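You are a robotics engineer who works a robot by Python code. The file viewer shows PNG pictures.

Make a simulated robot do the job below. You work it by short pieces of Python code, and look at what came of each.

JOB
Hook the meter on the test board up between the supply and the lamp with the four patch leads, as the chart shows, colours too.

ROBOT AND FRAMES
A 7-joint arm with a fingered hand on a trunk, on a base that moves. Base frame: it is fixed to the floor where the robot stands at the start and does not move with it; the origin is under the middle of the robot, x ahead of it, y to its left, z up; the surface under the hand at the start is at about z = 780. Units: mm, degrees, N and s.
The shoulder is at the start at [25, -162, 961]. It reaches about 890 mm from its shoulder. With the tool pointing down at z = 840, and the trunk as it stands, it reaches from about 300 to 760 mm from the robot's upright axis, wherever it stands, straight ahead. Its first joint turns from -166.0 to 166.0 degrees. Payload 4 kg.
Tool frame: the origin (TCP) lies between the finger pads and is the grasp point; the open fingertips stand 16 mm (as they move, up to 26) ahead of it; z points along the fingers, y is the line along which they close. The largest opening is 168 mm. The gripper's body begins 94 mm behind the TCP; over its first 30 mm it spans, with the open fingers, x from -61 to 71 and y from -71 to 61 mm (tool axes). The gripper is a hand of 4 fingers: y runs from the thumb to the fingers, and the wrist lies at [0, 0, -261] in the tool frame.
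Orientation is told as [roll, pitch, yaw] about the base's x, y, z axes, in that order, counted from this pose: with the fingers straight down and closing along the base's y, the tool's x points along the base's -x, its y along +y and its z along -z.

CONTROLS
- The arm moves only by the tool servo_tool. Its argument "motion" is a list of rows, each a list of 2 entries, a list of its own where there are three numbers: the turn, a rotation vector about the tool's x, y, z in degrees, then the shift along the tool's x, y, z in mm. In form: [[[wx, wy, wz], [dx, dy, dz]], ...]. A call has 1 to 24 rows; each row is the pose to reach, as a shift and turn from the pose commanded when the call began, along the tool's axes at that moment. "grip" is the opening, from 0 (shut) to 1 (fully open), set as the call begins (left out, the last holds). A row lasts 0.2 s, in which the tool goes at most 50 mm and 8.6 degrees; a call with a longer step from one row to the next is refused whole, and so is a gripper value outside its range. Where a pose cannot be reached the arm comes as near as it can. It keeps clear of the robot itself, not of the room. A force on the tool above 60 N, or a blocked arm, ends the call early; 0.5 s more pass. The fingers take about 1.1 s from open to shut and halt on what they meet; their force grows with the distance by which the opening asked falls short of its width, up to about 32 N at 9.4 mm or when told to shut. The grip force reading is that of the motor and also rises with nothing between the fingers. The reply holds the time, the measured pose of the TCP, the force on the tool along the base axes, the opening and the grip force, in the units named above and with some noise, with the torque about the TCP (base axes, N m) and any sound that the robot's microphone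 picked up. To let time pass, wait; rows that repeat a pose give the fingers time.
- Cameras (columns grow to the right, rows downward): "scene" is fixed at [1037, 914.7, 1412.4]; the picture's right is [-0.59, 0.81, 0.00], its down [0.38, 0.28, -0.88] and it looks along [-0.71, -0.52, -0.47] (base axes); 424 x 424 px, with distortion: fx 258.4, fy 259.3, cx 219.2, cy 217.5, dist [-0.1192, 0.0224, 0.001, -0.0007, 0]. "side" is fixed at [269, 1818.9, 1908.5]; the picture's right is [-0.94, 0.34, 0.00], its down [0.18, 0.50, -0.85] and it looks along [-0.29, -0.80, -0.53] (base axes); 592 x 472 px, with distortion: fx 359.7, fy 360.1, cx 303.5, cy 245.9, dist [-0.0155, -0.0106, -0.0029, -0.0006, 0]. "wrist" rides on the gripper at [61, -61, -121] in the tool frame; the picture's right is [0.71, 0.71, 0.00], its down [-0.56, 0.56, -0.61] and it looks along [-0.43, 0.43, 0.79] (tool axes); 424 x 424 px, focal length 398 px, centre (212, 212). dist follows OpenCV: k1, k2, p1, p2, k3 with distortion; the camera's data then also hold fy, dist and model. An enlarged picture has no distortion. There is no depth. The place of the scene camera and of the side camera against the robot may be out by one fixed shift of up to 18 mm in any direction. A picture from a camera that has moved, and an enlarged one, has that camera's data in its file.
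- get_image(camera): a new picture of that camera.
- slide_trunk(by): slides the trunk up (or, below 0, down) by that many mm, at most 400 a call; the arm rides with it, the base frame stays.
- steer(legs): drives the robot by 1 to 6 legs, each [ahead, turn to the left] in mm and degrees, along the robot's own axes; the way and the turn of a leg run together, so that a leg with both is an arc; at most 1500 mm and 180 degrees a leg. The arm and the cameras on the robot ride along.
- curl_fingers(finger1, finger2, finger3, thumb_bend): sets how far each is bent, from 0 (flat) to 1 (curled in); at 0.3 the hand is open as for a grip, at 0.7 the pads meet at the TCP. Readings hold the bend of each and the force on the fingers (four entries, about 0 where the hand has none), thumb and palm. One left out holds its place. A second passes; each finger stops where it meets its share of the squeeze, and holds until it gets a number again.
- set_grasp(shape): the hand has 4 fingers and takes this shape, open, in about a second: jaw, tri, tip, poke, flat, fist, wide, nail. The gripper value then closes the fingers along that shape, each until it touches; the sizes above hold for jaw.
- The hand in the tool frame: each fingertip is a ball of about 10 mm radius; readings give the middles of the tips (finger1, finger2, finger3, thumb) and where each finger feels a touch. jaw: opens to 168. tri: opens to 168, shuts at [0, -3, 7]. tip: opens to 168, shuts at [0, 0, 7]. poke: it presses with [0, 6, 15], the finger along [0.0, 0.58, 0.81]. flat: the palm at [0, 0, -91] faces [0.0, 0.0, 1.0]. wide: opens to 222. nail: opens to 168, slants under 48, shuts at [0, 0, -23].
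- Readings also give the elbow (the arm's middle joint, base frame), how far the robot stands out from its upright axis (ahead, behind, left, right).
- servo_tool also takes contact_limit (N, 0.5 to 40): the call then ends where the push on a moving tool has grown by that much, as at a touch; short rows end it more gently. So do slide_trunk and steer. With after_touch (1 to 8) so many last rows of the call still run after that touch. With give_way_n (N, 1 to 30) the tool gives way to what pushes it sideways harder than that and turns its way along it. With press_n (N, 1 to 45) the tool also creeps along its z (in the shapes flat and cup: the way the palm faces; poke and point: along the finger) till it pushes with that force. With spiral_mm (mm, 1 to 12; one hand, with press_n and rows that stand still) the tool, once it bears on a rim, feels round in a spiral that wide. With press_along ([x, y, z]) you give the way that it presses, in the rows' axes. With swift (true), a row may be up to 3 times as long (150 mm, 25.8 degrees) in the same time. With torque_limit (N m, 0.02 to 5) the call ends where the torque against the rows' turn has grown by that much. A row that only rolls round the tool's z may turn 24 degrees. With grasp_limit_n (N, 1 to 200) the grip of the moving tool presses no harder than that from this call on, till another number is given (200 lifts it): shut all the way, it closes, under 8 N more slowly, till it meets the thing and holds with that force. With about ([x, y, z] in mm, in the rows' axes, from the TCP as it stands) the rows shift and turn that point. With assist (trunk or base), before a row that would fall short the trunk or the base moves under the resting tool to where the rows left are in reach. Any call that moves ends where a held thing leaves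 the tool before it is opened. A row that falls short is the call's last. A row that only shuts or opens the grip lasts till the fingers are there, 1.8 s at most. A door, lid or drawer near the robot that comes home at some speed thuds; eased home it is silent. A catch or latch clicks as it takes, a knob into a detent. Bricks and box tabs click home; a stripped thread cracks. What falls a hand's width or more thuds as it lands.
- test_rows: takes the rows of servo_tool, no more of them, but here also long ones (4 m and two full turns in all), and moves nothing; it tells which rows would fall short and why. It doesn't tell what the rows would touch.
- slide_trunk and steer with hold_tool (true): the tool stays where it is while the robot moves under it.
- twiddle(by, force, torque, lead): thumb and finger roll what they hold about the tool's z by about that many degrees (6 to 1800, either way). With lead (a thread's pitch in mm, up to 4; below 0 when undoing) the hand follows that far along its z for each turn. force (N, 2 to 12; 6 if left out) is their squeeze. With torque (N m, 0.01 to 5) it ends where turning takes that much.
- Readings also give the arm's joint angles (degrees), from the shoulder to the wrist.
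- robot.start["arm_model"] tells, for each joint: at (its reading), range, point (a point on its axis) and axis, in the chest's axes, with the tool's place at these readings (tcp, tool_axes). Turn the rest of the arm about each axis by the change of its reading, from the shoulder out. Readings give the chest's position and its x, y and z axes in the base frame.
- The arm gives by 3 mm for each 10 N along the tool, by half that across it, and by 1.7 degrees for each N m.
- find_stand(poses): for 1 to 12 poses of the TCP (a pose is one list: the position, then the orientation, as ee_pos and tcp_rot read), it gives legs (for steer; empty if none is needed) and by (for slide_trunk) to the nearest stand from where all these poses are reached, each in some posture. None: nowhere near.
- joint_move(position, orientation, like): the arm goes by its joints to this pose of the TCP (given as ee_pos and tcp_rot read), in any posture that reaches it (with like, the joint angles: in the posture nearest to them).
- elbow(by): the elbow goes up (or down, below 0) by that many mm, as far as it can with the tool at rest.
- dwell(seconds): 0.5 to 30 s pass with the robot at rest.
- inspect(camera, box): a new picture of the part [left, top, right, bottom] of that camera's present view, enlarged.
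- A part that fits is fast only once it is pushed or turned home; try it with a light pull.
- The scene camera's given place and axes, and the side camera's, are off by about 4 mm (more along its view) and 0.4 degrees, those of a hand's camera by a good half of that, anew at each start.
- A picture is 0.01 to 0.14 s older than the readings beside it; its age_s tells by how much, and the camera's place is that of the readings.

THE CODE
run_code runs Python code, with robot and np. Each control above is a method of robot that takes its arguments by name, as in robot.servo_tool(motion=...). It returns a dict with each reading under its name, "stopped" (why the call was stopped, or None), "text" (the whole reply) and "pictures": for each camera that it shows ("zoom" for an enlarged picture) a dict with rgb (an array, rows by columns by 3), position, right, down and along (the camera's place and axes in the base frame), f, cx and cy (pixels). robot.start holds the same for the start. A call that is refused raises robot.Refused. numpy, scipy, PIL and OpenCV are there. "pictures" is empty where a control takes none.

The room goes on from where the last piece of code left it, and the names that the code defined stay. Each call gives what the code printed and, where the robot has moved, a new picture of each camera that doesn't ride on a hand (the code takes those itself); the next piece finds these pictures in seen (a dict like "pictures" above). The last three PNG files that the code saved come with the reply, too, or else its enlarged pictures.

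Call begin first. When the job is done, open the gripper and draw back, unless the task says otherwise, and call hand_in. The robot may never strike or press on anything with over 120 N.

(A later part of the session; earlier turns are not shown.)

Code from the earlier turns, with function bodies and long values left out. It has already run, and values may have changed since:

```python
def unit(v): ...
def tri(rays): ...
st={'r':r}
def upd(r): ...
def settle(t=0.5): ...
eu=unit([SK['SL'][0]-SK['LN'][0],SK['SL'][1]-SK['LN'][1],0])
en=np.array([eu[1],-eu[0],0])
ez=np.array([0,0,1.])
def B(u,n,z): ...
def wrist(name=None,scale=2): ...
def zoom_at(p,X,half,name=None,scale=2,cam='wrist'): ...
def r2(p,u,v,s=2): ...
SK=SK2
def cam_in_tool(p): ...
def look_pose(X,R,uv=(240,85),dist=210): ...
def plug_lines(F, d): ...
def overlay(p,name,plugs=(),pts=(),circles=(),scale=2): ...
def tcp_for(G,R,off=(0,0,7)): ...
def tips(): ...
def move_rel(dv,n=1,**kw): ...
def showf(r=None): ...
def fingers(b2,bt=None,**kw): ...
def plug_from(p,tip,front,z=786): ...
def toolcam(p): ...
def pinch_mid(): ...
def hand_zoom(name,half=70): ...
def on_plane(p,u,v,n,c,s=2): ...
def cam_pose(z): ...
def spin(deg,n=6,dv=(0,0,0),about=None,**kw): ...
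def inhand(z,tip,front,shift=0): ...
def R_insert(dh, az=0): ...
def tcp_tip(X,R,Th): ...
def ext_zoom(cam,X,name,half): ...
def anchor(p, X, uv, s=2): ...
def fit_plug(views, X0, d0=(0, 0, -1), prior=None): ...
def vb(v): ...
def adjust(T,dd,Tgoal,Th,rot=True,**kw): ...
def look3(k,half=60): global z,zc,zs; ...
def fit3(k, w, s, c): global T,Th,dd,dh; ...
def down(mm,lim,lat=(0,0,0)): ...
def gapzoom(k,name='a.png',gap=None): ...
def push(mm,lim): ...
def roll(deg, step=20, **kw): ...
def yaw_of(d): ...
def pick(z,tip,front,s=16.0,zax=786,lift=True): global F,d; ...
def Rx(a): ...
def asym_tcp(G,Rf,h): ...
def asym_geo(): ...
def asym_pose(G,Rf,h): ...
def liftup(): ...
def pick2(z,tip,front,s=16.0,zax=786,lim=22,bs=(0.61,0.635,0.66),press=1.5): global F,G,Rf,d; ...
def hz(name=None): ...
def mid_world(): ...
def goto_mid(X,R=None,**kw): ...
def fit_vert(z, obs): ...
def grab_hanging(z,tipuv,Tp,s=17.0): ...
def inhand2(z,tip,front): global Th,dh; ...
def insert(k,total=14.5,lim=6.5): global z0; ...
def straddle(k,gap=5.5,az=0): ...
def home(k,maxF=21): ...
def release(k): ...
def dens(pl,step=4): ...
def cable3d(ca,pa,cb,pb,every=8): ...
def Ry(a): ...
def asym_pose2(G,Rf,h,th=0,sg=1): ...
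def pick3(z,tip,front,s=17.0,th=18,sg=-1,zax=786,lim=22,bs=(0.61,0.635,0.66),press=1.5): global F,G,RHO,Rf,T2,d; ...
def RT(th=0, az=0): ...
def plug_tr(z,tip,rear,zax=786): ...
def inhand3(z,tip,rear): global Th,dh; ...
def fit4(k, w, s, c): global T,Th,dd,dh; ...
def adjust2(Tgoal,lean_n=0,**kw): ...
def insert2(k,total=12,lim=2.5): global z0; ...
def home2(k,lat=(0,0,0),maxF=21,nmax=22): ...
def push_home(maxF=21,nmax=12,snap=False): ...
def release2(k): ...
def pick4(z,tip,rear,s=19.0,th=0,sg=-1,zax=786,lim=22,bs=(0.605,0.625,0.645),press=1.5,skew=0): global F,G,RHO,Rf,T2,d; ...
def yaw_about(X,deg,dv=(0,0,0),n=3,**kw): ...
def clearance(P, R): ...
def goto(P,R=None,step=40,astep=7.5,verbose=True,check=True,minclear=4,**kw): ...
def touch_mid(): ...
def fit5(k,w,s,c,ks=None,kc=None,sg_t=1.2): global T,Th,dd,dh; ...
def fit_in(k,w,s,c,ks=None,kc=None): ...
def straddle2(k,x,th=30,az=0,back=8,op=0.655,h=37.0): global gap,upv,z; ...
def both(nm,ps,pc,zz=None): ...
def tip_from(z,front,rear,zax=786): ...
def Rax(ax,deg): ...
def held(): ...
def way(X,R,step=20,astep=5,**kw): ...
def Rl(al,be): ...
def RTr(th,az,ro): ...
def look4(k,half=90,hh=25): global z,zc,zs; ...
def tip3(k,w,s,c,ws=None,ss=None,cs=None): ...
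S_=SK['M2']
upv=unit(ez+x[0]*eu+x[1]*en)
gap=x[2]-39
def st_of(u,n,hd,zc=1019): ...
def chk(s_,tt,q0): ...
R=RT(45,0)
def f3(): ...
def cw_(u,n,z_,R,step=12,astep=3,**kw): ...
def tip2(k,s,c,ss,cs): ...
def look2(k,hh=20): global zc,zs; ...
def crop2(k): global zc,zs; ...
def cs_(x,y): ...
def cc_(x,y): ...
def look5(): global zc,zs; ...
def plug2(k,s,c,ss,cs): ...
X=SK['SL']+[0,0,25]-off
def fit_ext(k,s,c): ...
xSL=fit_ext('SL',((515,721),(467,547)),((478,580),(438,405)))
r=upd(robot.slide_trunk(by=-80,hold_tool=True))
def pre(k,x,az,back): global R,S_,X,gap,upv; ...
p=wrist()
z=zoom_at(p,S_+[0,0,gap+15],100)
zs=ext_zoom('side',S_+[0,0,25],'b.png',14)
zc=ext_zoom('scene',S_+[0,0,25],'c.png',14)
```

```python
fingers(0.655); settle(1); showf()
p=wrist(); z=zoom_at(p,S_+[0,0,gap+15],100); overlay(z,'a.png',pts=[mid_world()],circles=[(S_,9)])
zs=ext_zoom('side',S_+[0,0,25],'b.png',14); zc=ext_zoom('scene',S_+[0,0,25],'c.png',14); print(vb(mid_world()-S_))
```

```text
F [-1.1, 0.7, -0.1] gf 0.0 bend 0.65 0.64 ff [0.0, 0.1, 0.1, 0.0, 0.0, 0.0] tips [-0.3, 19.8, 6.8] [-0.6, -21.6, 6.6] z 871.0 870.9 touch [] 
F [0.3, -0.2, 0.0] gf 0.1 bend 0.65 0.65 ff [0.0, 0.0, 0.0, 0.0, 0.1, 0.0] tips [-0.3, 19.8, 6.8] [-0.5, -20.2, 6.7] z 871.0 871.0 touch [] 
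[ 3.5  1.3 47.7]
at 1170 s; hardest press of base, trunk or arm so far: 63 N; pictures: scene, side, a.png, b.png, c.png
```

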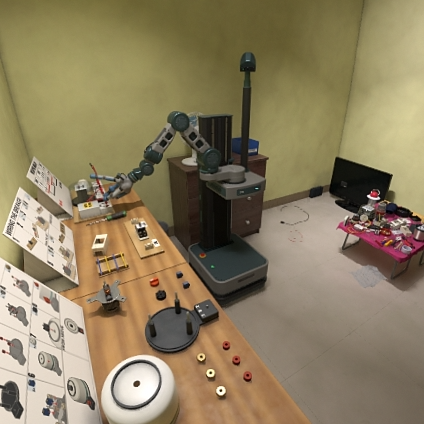

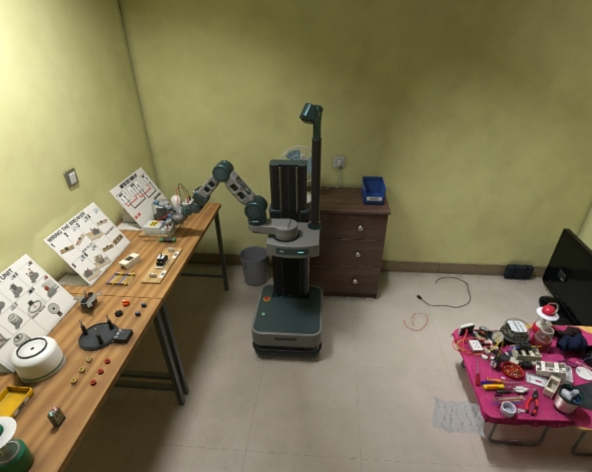

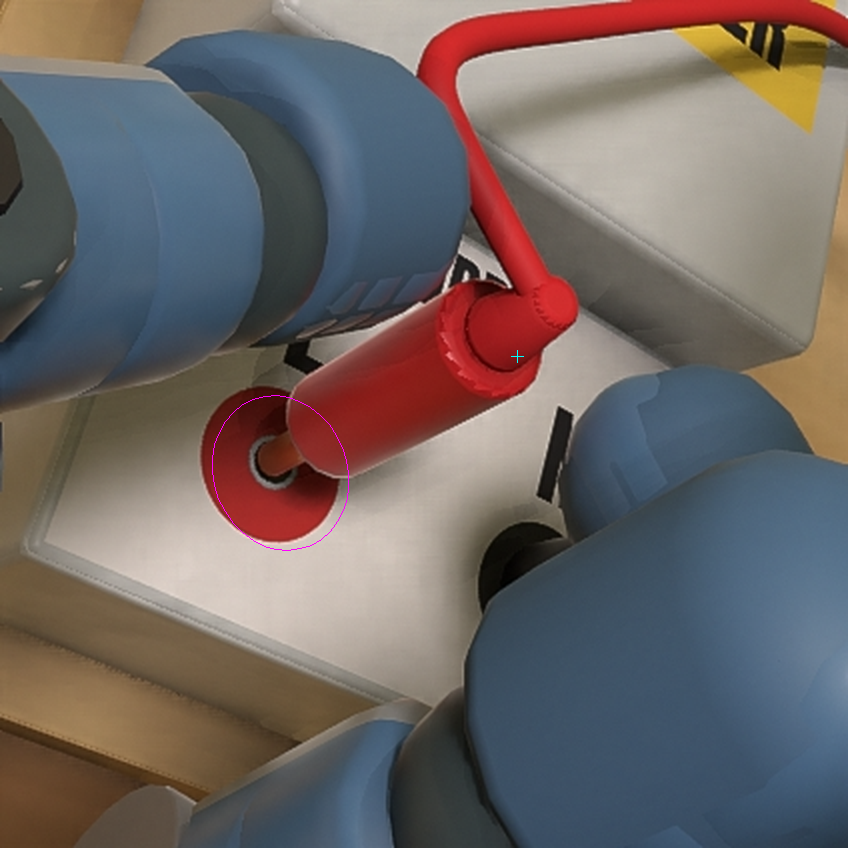

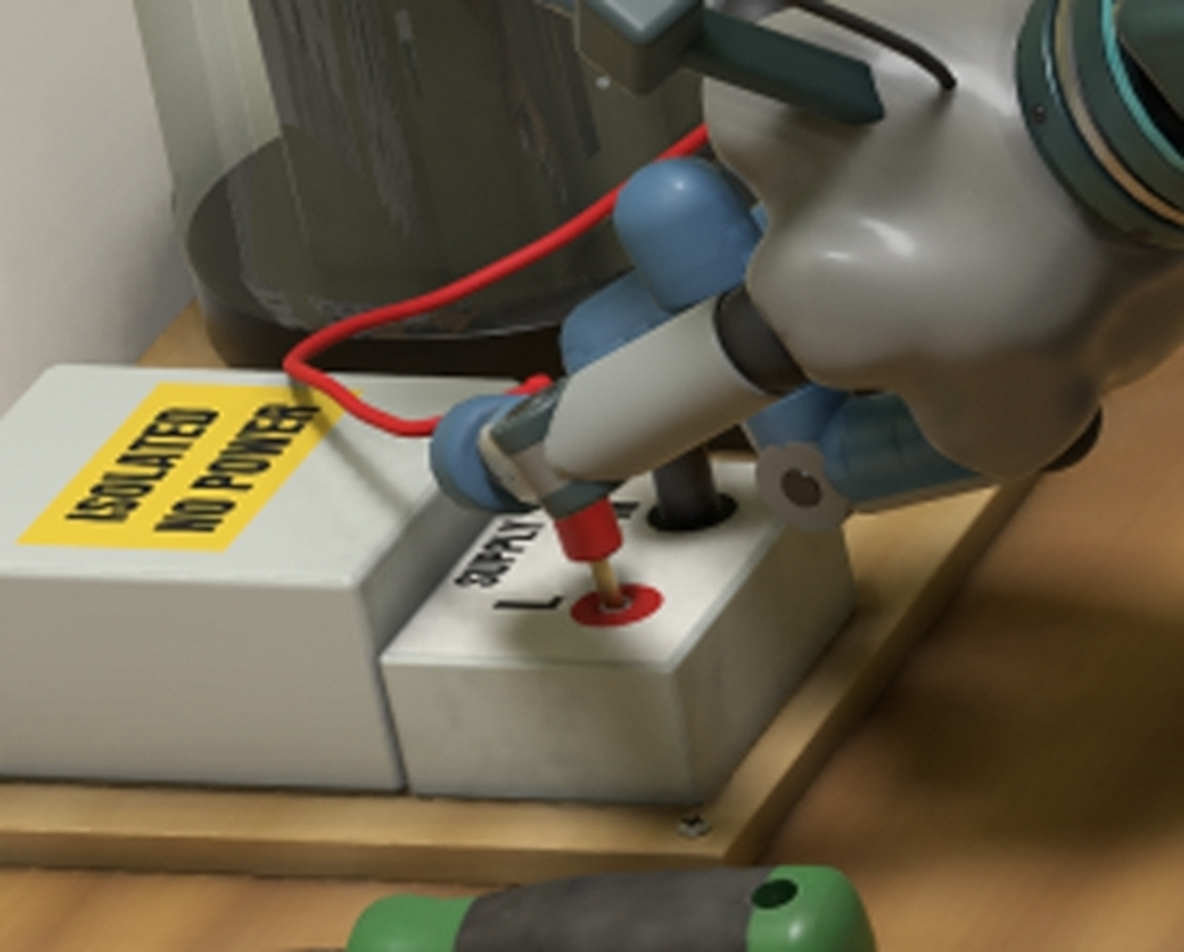

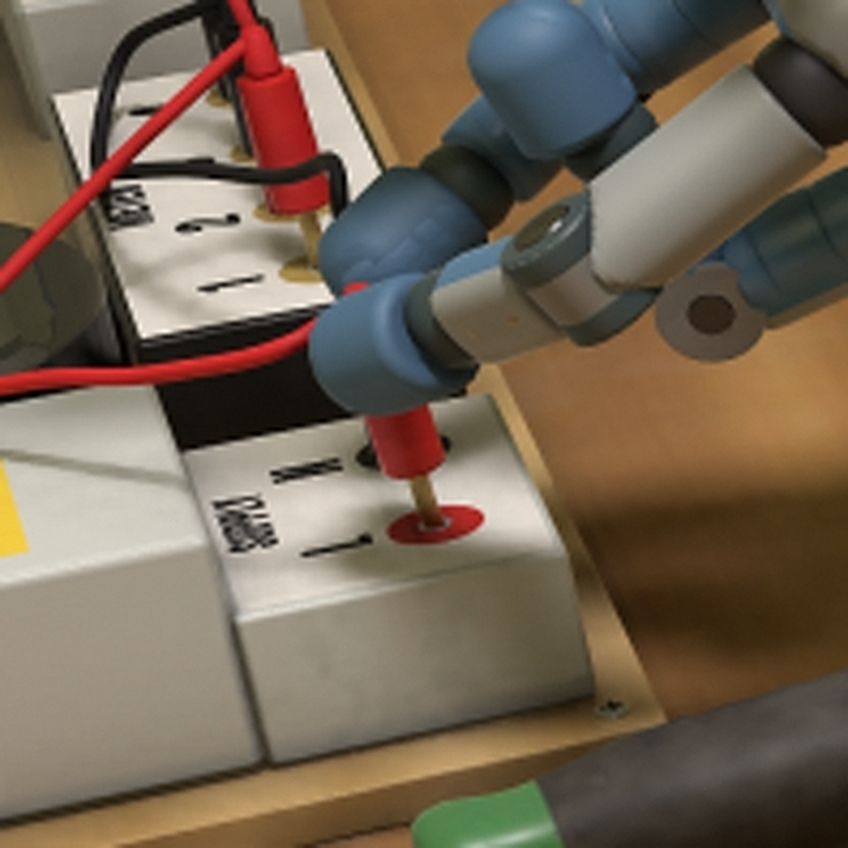

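```python
x=fit_in('SL',((275,462),[(490,338),(555,303)]),((616,604.5),(540,382)),((435,523),(357,291)))
upv=unit(ez+x[0]*eu+x[1]*en); gap=x[2]-39; X=S_+upv*(gap+37.3)+1.8*en+0.7*eu
goto(tcp_for(X,R),R,2,4,contact_limit=3); settle(); e=X-mid_world(); print(vb(e))
if np.linalg.norm(e)>0.9: move_rel(e*0.8,1); settle()
print('mid-target',vb(mid_world()-X),vb(mid_world()-S_))
p=wrist(); z=zoom_at(p,S_+[0,0,gap+15],100); overlay(z,'a.png',[(S_+upv*gap,-upv)],pts=[mid_world()],circles=[(S_,9)])
fingers(0.685); settle(); showf()
p=wrist(); z=zoom_at(p,S_+[0,0,gap+15],100); overlay(z,'b.png',pts=[mid_world()])
zc=ext_zoom('scene',S_+[0,0,25],'c.png',14)
```

```text
top leans (u,n) deg [3.3 4.7] depth 4.2 rms 0.44
goto [ 400.9 -277.8  877.7] err [-1.3 -1.2 -2.1] 0.2 F [-0.6, -0.4, 0.2] q [93.8, 0.3, 31.1, 114.6, 6.3, -25.3, 96.1] 
[-2.  -0.4 -2.1]
mid-target [-0.7 -0.3 -0.1] [ 2.9  5.7 50.8]
F [-0.1, 0.4, 0.1] gf 0.3 bend 0.68 0.68 ff [0.0, 0.0, 0.0, 0.0, 0.0, 0.0] tips [-0.1, 14.2, 6.9] [0.5, -14.7, 6.9] z 874.2 874.8 touch [] 
F [-0.3, 0.0, -0.2] gf 0.1 bend 0.68 0.68 ff [0.0, 0.2, 0.1, 0.0, 0.0, 0.0] tips [-0.1, 14.2, 6.9] [0.5, -14.7, 6.9] z 874.2 874.8 touch []
at 1174 s; hardest press of base, trunk or arm so far: 63 N; pictures: scene, side, a.png, b.png, c.png
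```

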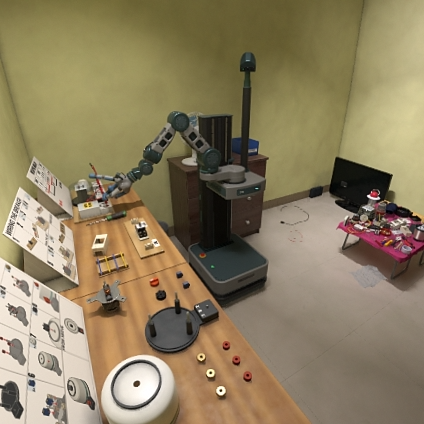

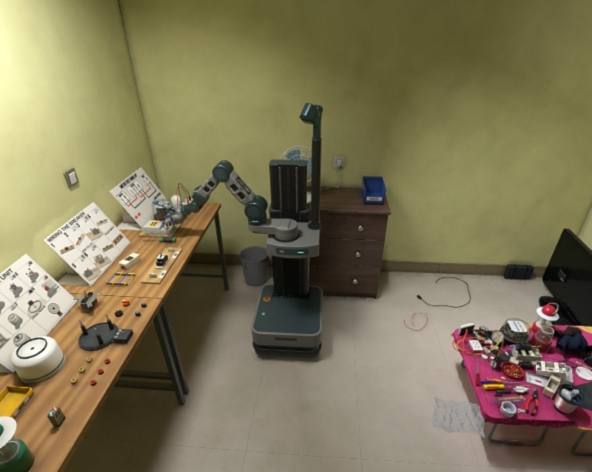

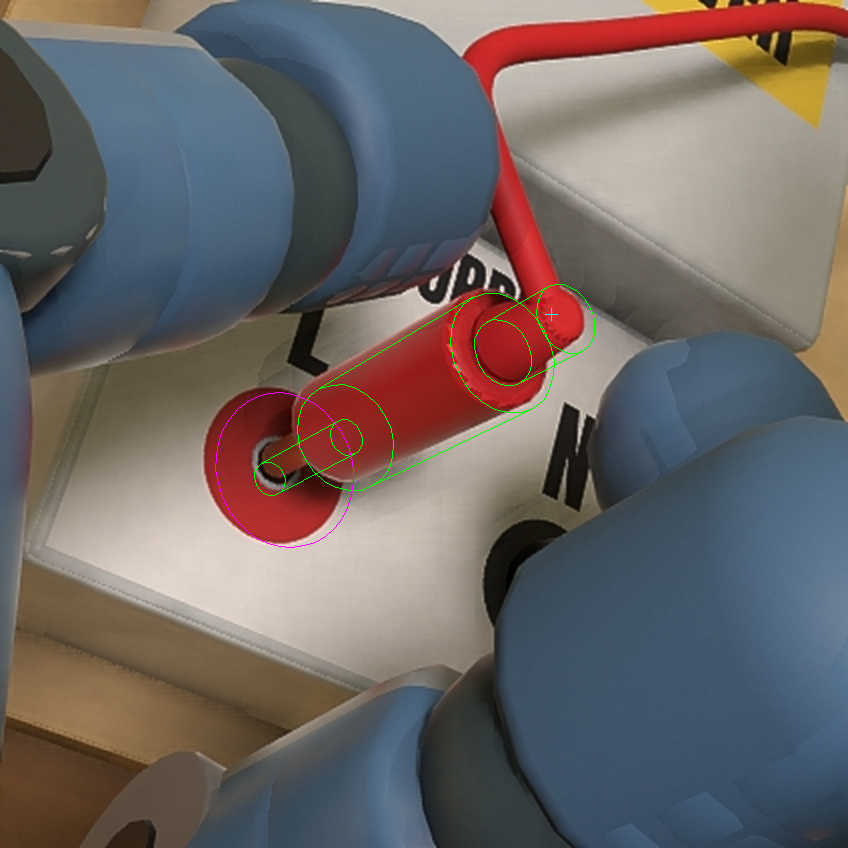

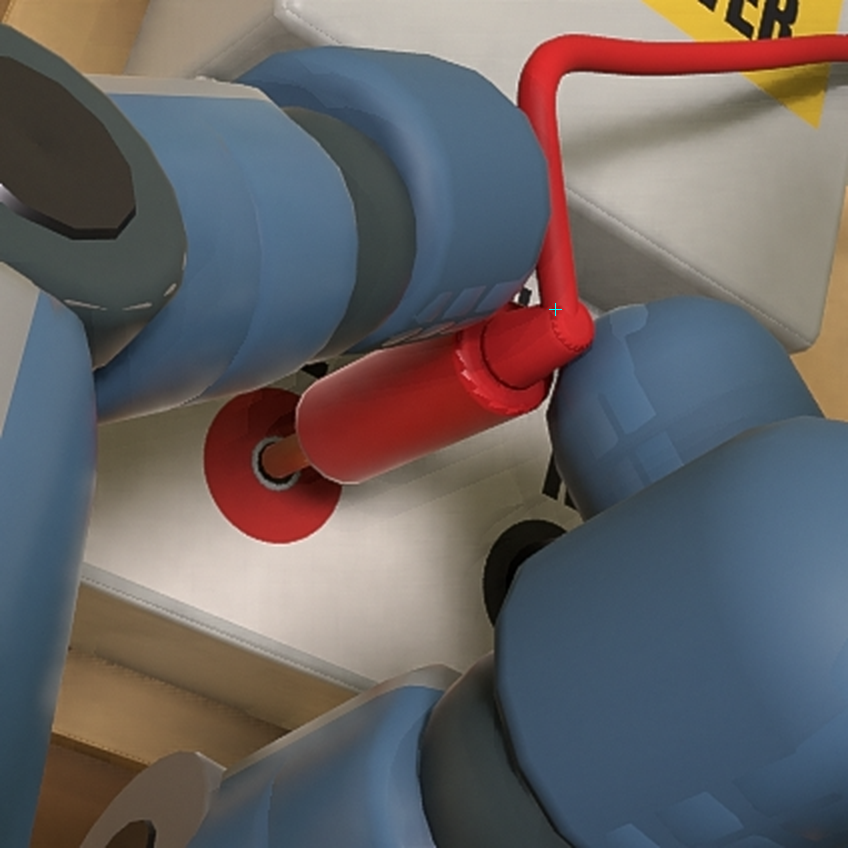

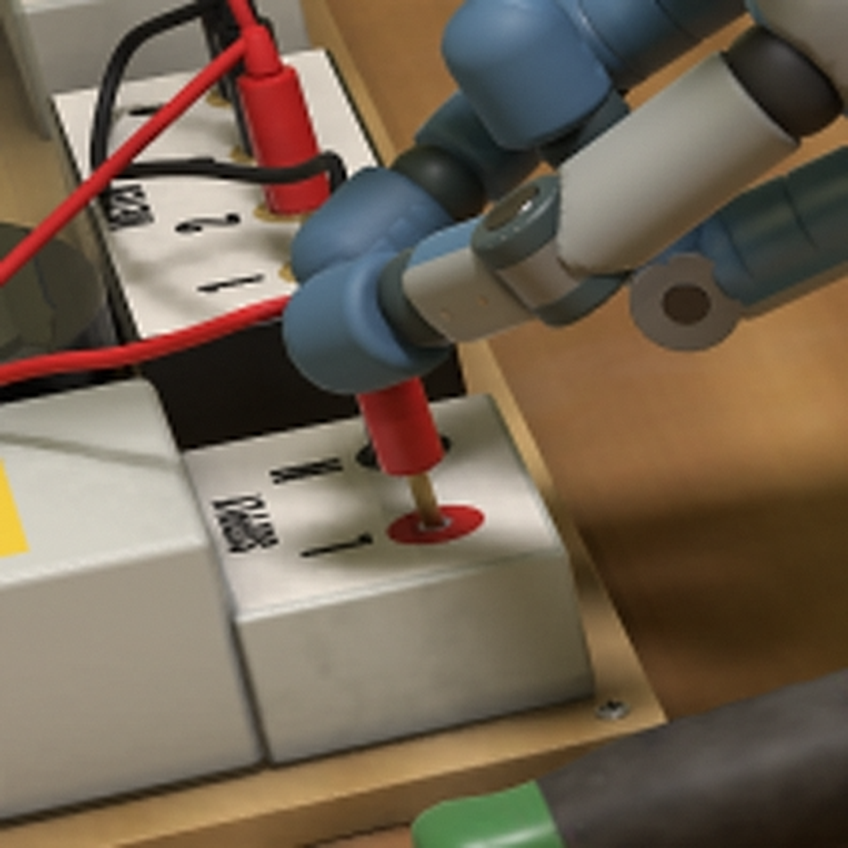

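```python
fingers(0.70); settle(); showf(); settle(); showf(); print(vb(mid_world()-S_))
p=wrist(); z=zoom_at(p,S_+[0,0,gap+15],100); overlay(z,'a.png',pts=[mid_world()])
zs=ext_zoom('side',S_+[0,0,25],'b.png',14); zc=ext_zoom('scene',S_+[0,0,25],'c.png',14)
```

```text
F [0.2, -0.4, 0.1] gf 6.5 bend 0.7 0.71 ff [0.1, 6.2, 0.0, 0.0, 5.7, 0.1] tips [0.0, 9.7, 6.8] [-0.6, -10.2, 6.6] z 874.5 874.1 touch [[-1.2, 3.8, 6.9], [0.2, -3.2, 6.8]] 
F [0.2, -0.1, 0.4] gf 5.4 bend 0.7 0.69 ff [0.0, 6.1, 0.1, 0.0, 5.7, 0.0] tips [0.5, 9.8, 5.0] [0.2, -9.8, 5.9] z 875.6 874.9 touch [[-1.4, 2.5, 6.0], [0.5, -2.8, 6.1]] 
F [-0.5, -1.1, -0.1] gf 6.0 bend 0.7 0.69 ff [0.0, 6.0, 0.0, 0.0, 5.7, 0.0] tips [0.5, 9.8, 5.0] [0.2, -9.8, 5.9] z 875.6 874.9 touch [[-1.1, 3.1, 6.4], [-0.9, -3.1, 6.7]] 
[ 2.8  4.9 52. ]
at 1176 s; hardest press of base, trunk or arm so far: 63 N; pictures: scene, side, a.png, b.png, c.png
```

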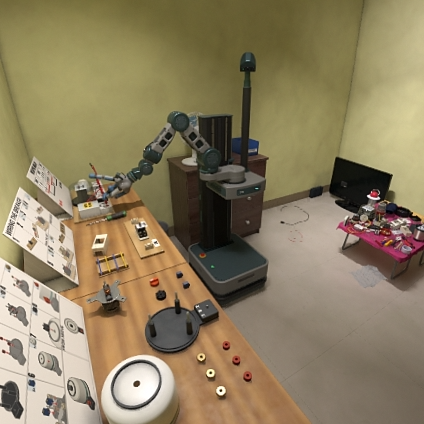

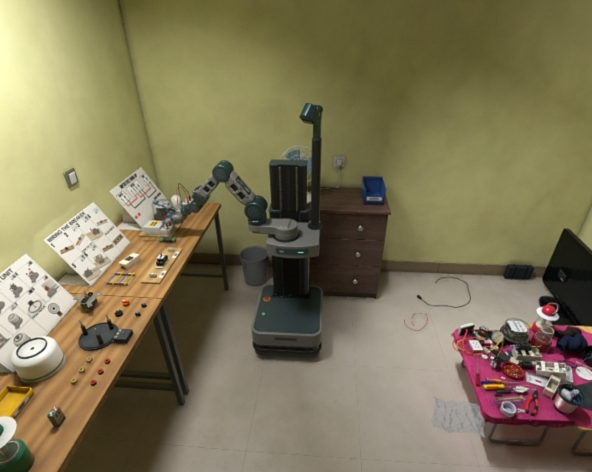

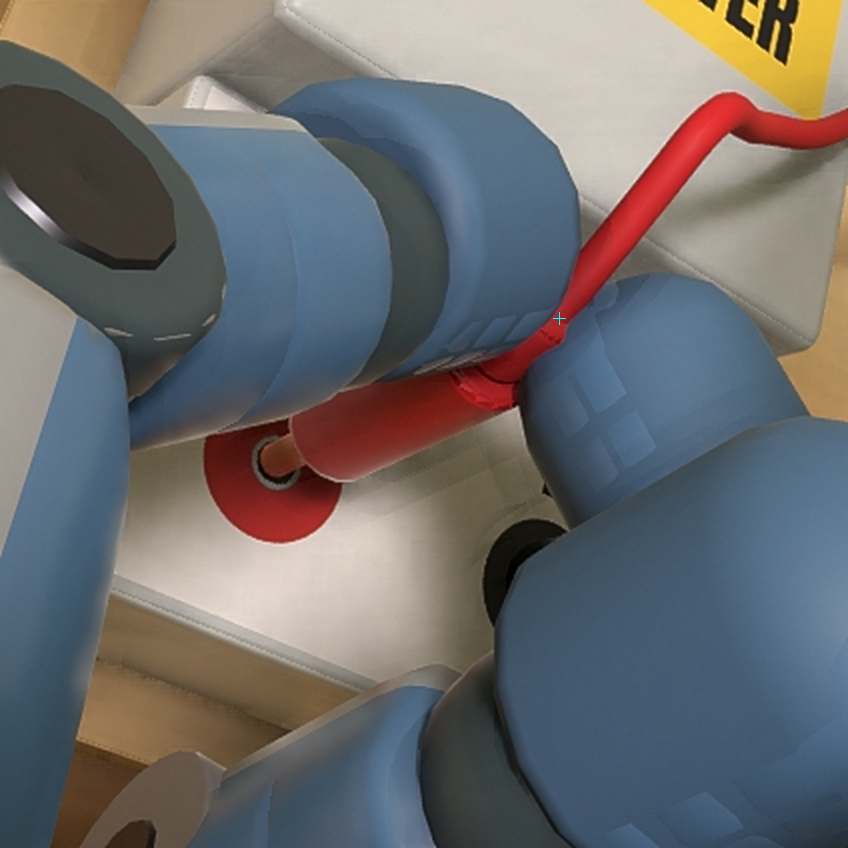

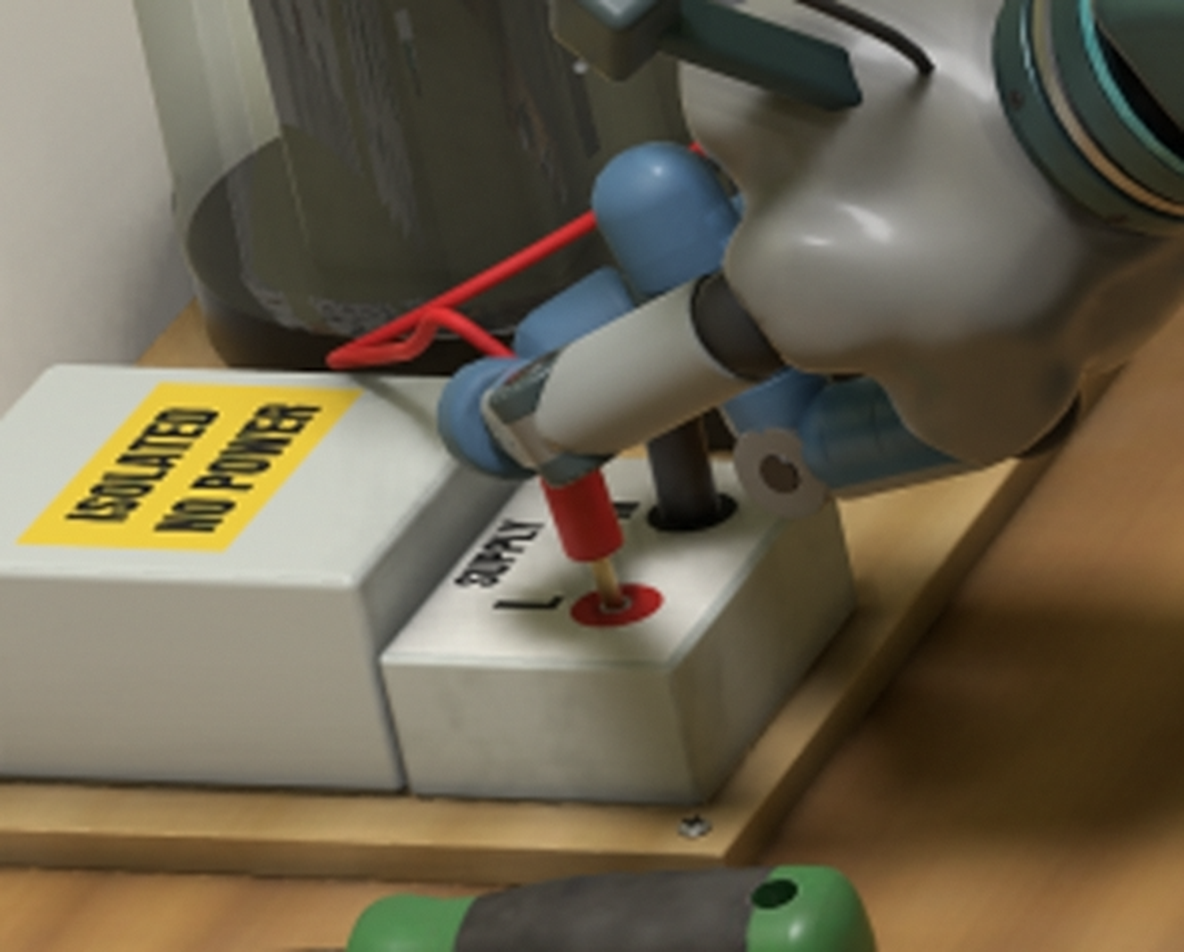

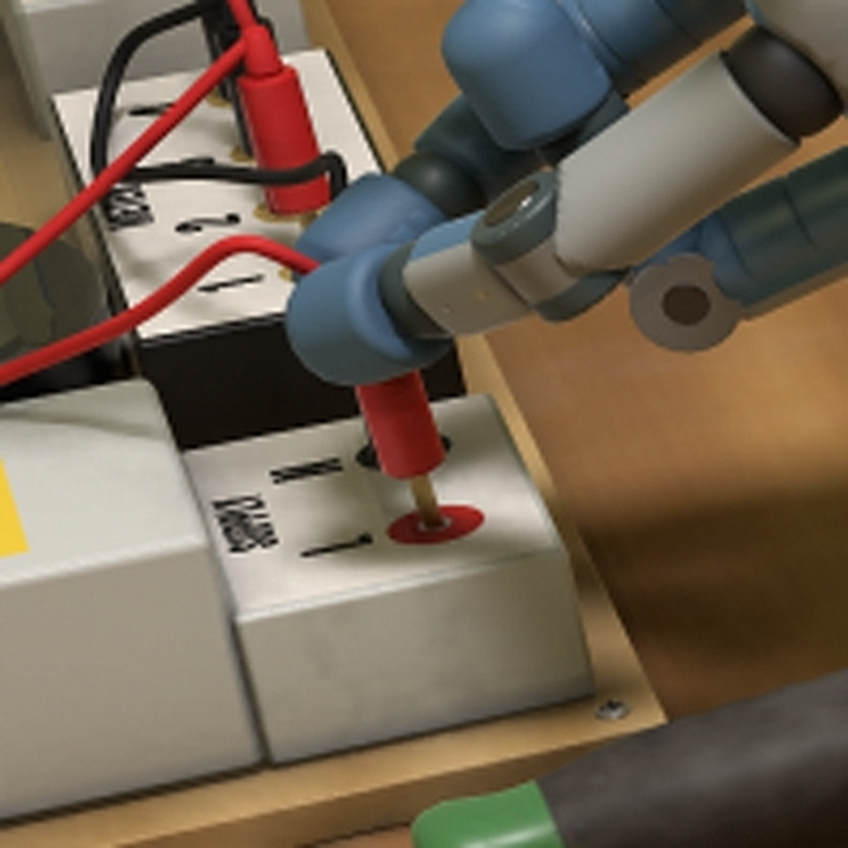

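```python
move_rel(-2.2*eu-4.0*en,5); settle(); showf(); print(vb(mid_world()-S_))
sn=push_home(nmax=18)
```

```text
F [-0.1, -0.1, 0.8] gf 5.7 bend 0.7 0.69 ff [0.1, 6.0, 0.0, 0.0, 5.9, 0.1] tips [0.5, 9.8, 5.0] [0.2, -9.8, 5.9] z 877.7 877.0 touch [[-1.5, 3.0, 7.9], [-0.8, -2.7, 6.8]] 
[ 0.5  1.5 54.1]
tipz 51.4 50.8 Fb [-0.7 -0.3  2.6] ff [0.1, 6.2, 0.1, 0.0, 6.2, 0.0] [0.5, 9.8, 5.0] [0.2, -9.8, 5.9]  []
tipz 51.7 51.1 Fb [-0.1  0.1  3.8] ff [0.0, 6.6, 0.1, 0.0, 6.3, 0.1] [0.5, 9.8, 5.0] [0.2, -9.8, 5.9]  []
tipz 48.0 47.4 Fb [-0.2  0.8  3.5] ff [0.0, 6.4, 0.0, 0.1, 6.4, 0.0] [0.5, 9.8, 5.0] [0.2, -9.8, 5.9]  []
tipz 46.3 45.7 Fb [0.  0.3 2.8] ff [0.1, 6.4, 0.0, 0.0, 6.4, 0.0] [0.5, 9.8, 5.0] [0.2, -9.8, 5.9]  []
tipz 44.6 43.9 Fb [-0.5 -0.1  4.3] ff [0.0, 6.8, 0.0, 0.0, 6.7, 0.1] [0.5, 9.8, 5.0] [0.2, -9.8, 5.9]  []
tipz 44.1 43.4 Fb [-0.8 -0.1  5.6] ff [0.0, 7.3, 0.0, 0.1, 6.9, 0.1] [0.5, 9.8, 5.0] [0.2, -9.8, 5.9]  []
tipz 40.7 40.6 Fb [ 0.5 -1.4  7.8] ff [0.0, 3.8, 0.1, 0.1, 5.0, 0.0] [-0.1, 10.5, 7.8] [0.0, -9.7, 8.4]  []
tipz 40.3 41.1 Fb [-0.   0.2  8.1] ff [0.0, 6.8, 0.0, 0.0, 6.9, 0.1] [-0.1, 10.5, 7.8] [0.3, -9.7, 6.9]  []
tipz 39.4 40.2 Fb [ 0.1 -1.1 12.4] ff [0.1, 7.6, 0.0, 0.0, 8.2, 0.0] [-0.1, 10.5, 7.8] [0.3, -9.7, 6.9]  []
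tipz 37.2 37.7 Fb [-0.6  0.3  8.5] ff [0.0, 6.5, 0.0, 0.0, 7.9, 0.0] [-0.3, 11.2, 6.7] [0.3, -9.7, 6.9]  ['heard: snap']
tipz 35.0 35.5 Fb [ 1.3  0.6 10.2] ff [0.1, 7.0, 0.0, 0.0, 9.1, 0.0] [-0.3, 11.2, 6.7] [0.3, -9.7, 6.9]  []
tipz 36.1 37.0 Fb [ 0.5 -1.1 13.8] ff [0.0, 6.9, 0.0, 0.0, 7.7, 0.1] [-0.3, 11.1, 7.8] [0.1, -11.0, 6.8]  []
tipz 36.6 36.1 Fb [-0.4  0.2 16.6] ff [0.1, 10.3, 0.0, 0.1, 11.3, 0.0] [0.1, 10.3, 7.0] [-0.4, -10.3, 7.1]  []
SNAP True
at 1188 s; hardest press of base, trunk or arm so far: 63 N; pictures: scene, side
```

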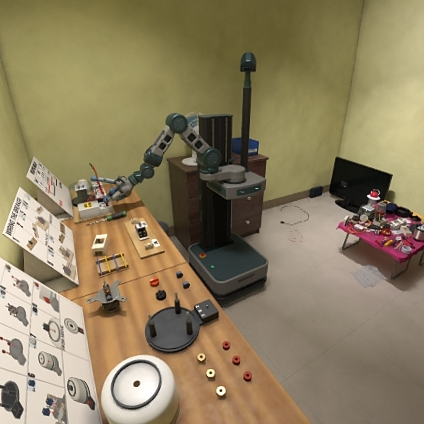

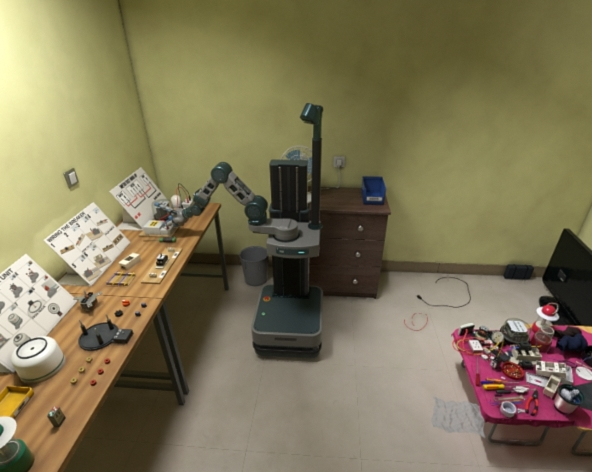

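```python
release2('SL')
move_rel(-30*en+12*ez,4,contact_limit=4)
zs=ext_zoom('side',B(80,0,850),'a.png',20)
fingers(0.655)
R=RT(30,-10); goto(tcp_for(B(-10,-55,882),R),R,15,4,contact_limit=3); settle()
zs=ext_zoom('side',SK['M1']+[0,0,25],'b.png',14); zc=ext_zoom('scene',SK['M1']+[0,0,25],'c.png',14)
```

```text
F [0.0, 0.5, -0.2] gf 0.2 bend 0.64 0.64 ff [0.1, 0.0, 0.0, 0.0, 0.0, 0.1] tips [-0.2, 22.1, 6.7] [-0.3, -23.0, 7.3] z 858.0 857.6 touch [] 
F [0.1, 0.1, -0.3] gf 0.0 bend 0.64 0.64 ff [0.0, 0.0, 0.0, 0.0, 0.0, 0.0] tips [-0.2, 22.1, 6.7] [0.0, -21.8, 7.1] z 866.8 866.8 touch [] 
F [-0.5, -0.3, -1.2] gf 0.2 bend 0.65 0.65 ff [0.0, 0.0, 0.0, 0.1, 0.0, 0.0] tips [-0.3, 20.1, 7.1] [0.4, -20.2, 6.4] z 879.0 879.9 touch [] 
goto [ 279.6 -401.5  885.5] err [-1.8  0.9  2.5] 0.1 F [-0.1, -0.4, 0.2] q [119.5, -4.8, 28.1, 119.4, -13.4, -26.0, 76.9]
at 1202 s; hardest press of base, trunk or arm so far: 63 N; pictures: scene, side, a.png, b.png, c.png
```

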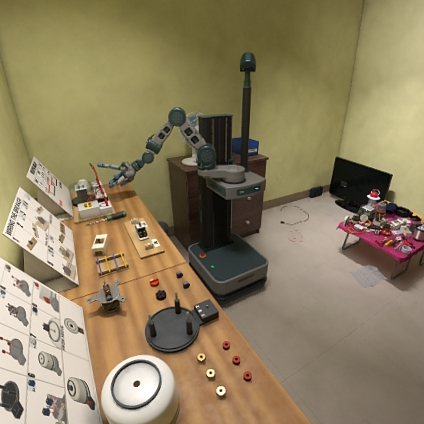

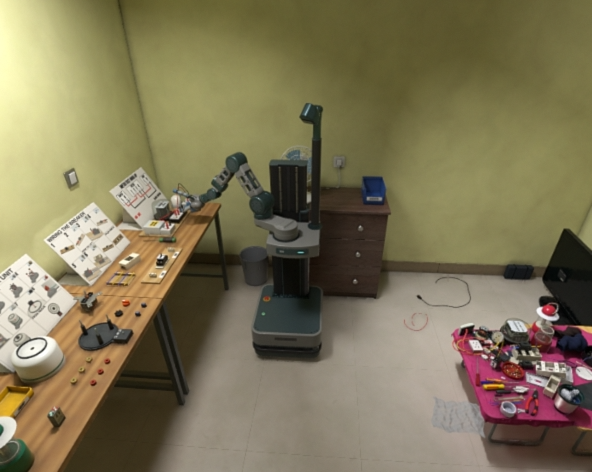

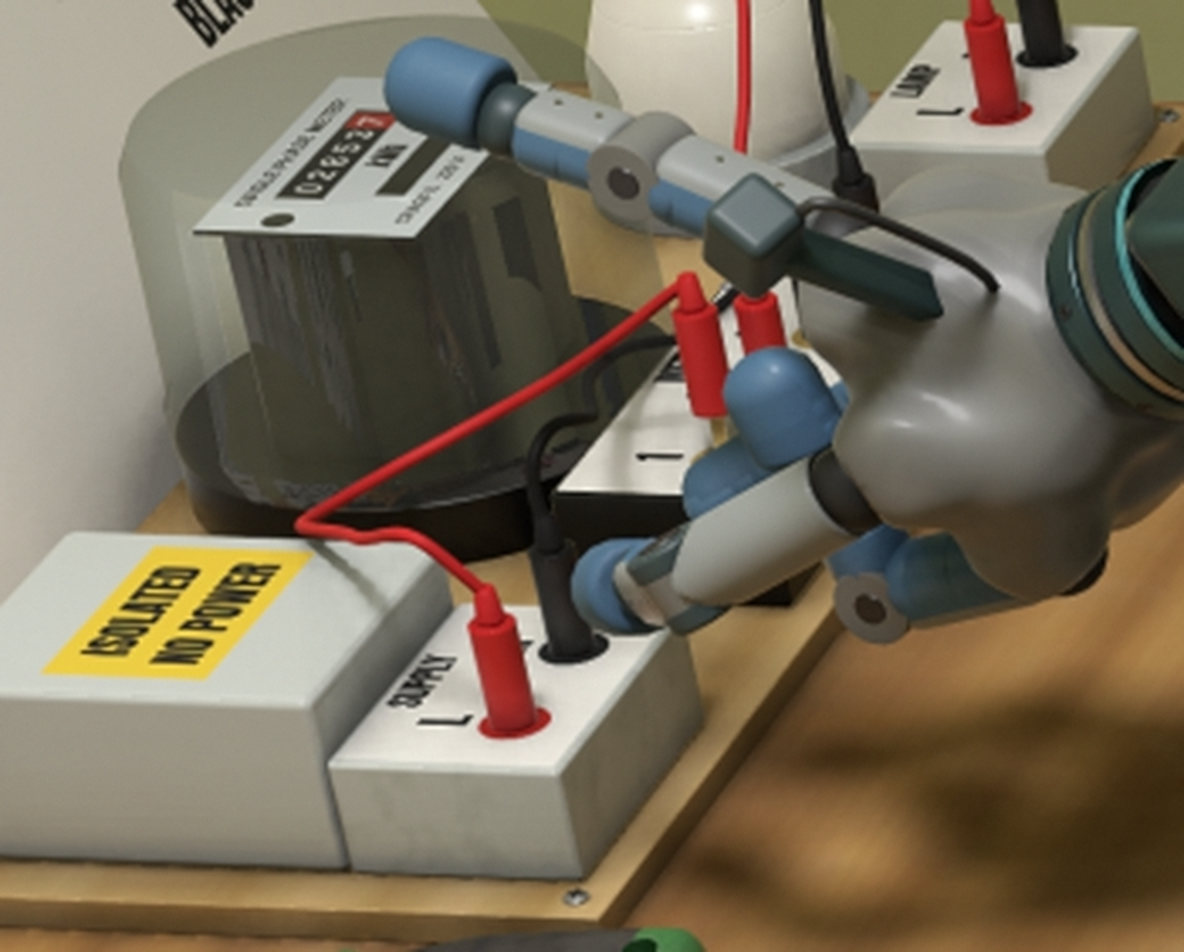

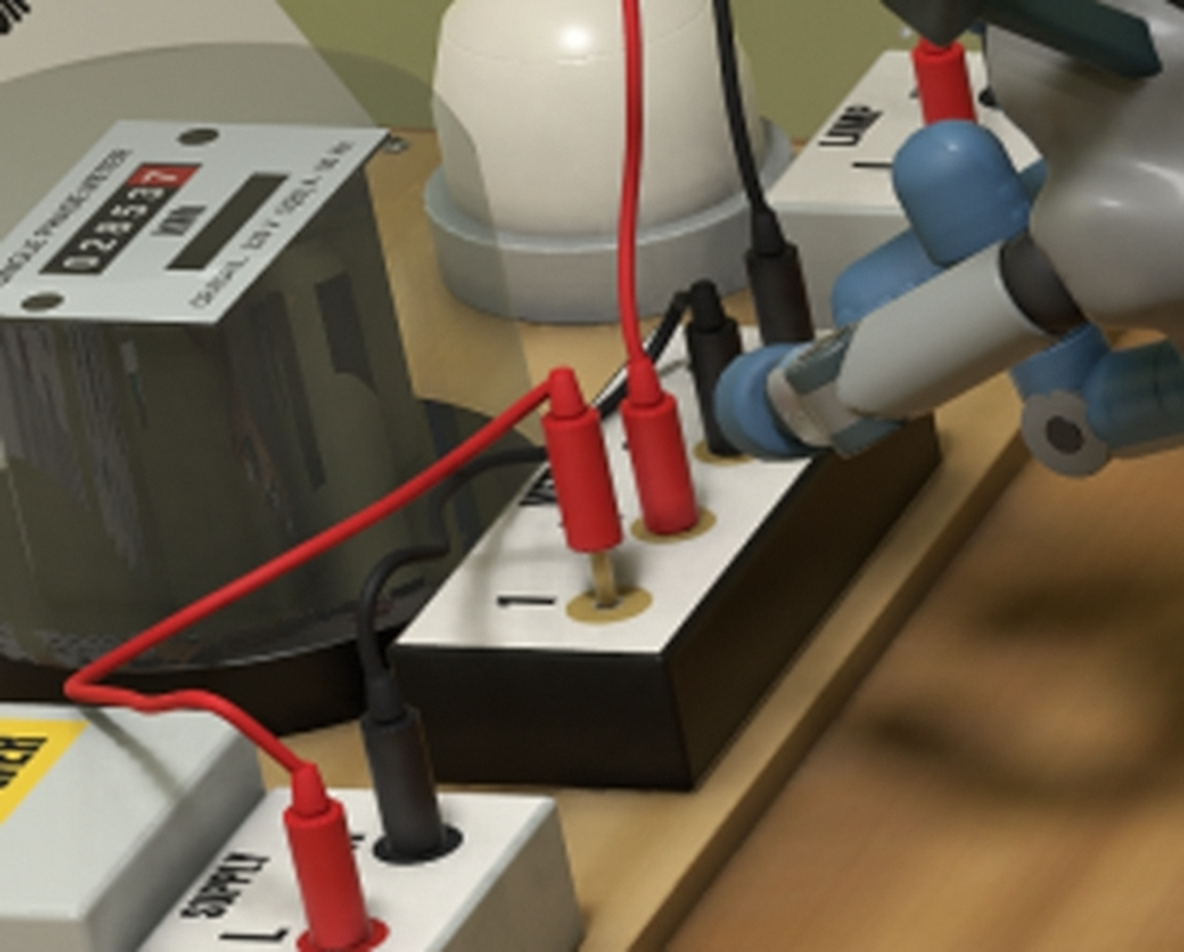

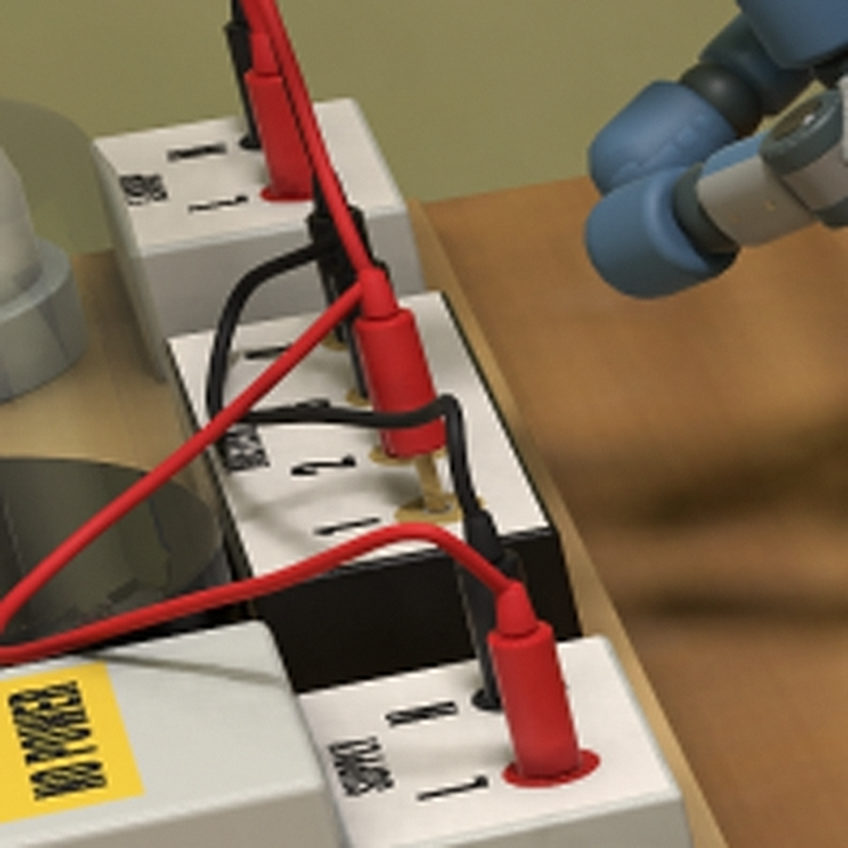

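```python
xM1=fit_ext('M1',((608.5,603),(562,373)),((438.5,509),(373,272)))
pre('M1',xM1,-10,25); pre('M1',xM1,-10,6); showf(); print(vb(mid_world()-X))
p=wrist(); z=zoom_at(p,S_+[0,0,gap+15],100); overlay(z,'a.png',[(S_+upv*gap,-upv)],pts=[mid_world()],circles=[(S_,9)])
zs=ext_zoom('side',S_+[0,0,25],'b.png',14); zc=ext_zoom('scene',S_+[0,0,25],'c.png',14)
```

```text
top [-4.1  1.5 53.3] [0.2 0.2] lean [-4.4  1.6] depth 3.5
goto [ 313.1 -404.7  878.6] err [ 1.7 -0.  -0.5] 0.1 F [0.0, -0.3, 0.5] q [116.2, -3.9, 32.0, 113.4, -11.1, -24.7, 79.4] 
goto [ 328.9 -415.3  878.6] err [ 1.8  1.4 -1. ] 0.4 F [-0.4, 0.3, 0.1] q [115.7, -3.5, 34.9, 108.0, -11.3, -22.2, 79.5] 
F [0.2, -0.1, 1.0] gf 0.0 bend 0.65 0.65 ff [0.1, 0.0, 0.1, 0.0, 0.0, 0.1] tips [-0.3, 20.1, 7.1] [0.4, -20.2, 6.4] z 875.9 876.8 touch [] 
[-0.8 -7.5  1.2]
at 1206 s; hardest press of base, trunk or arm so far: 63 N; pictures: scene, side, a.png, b.png, c.png
```

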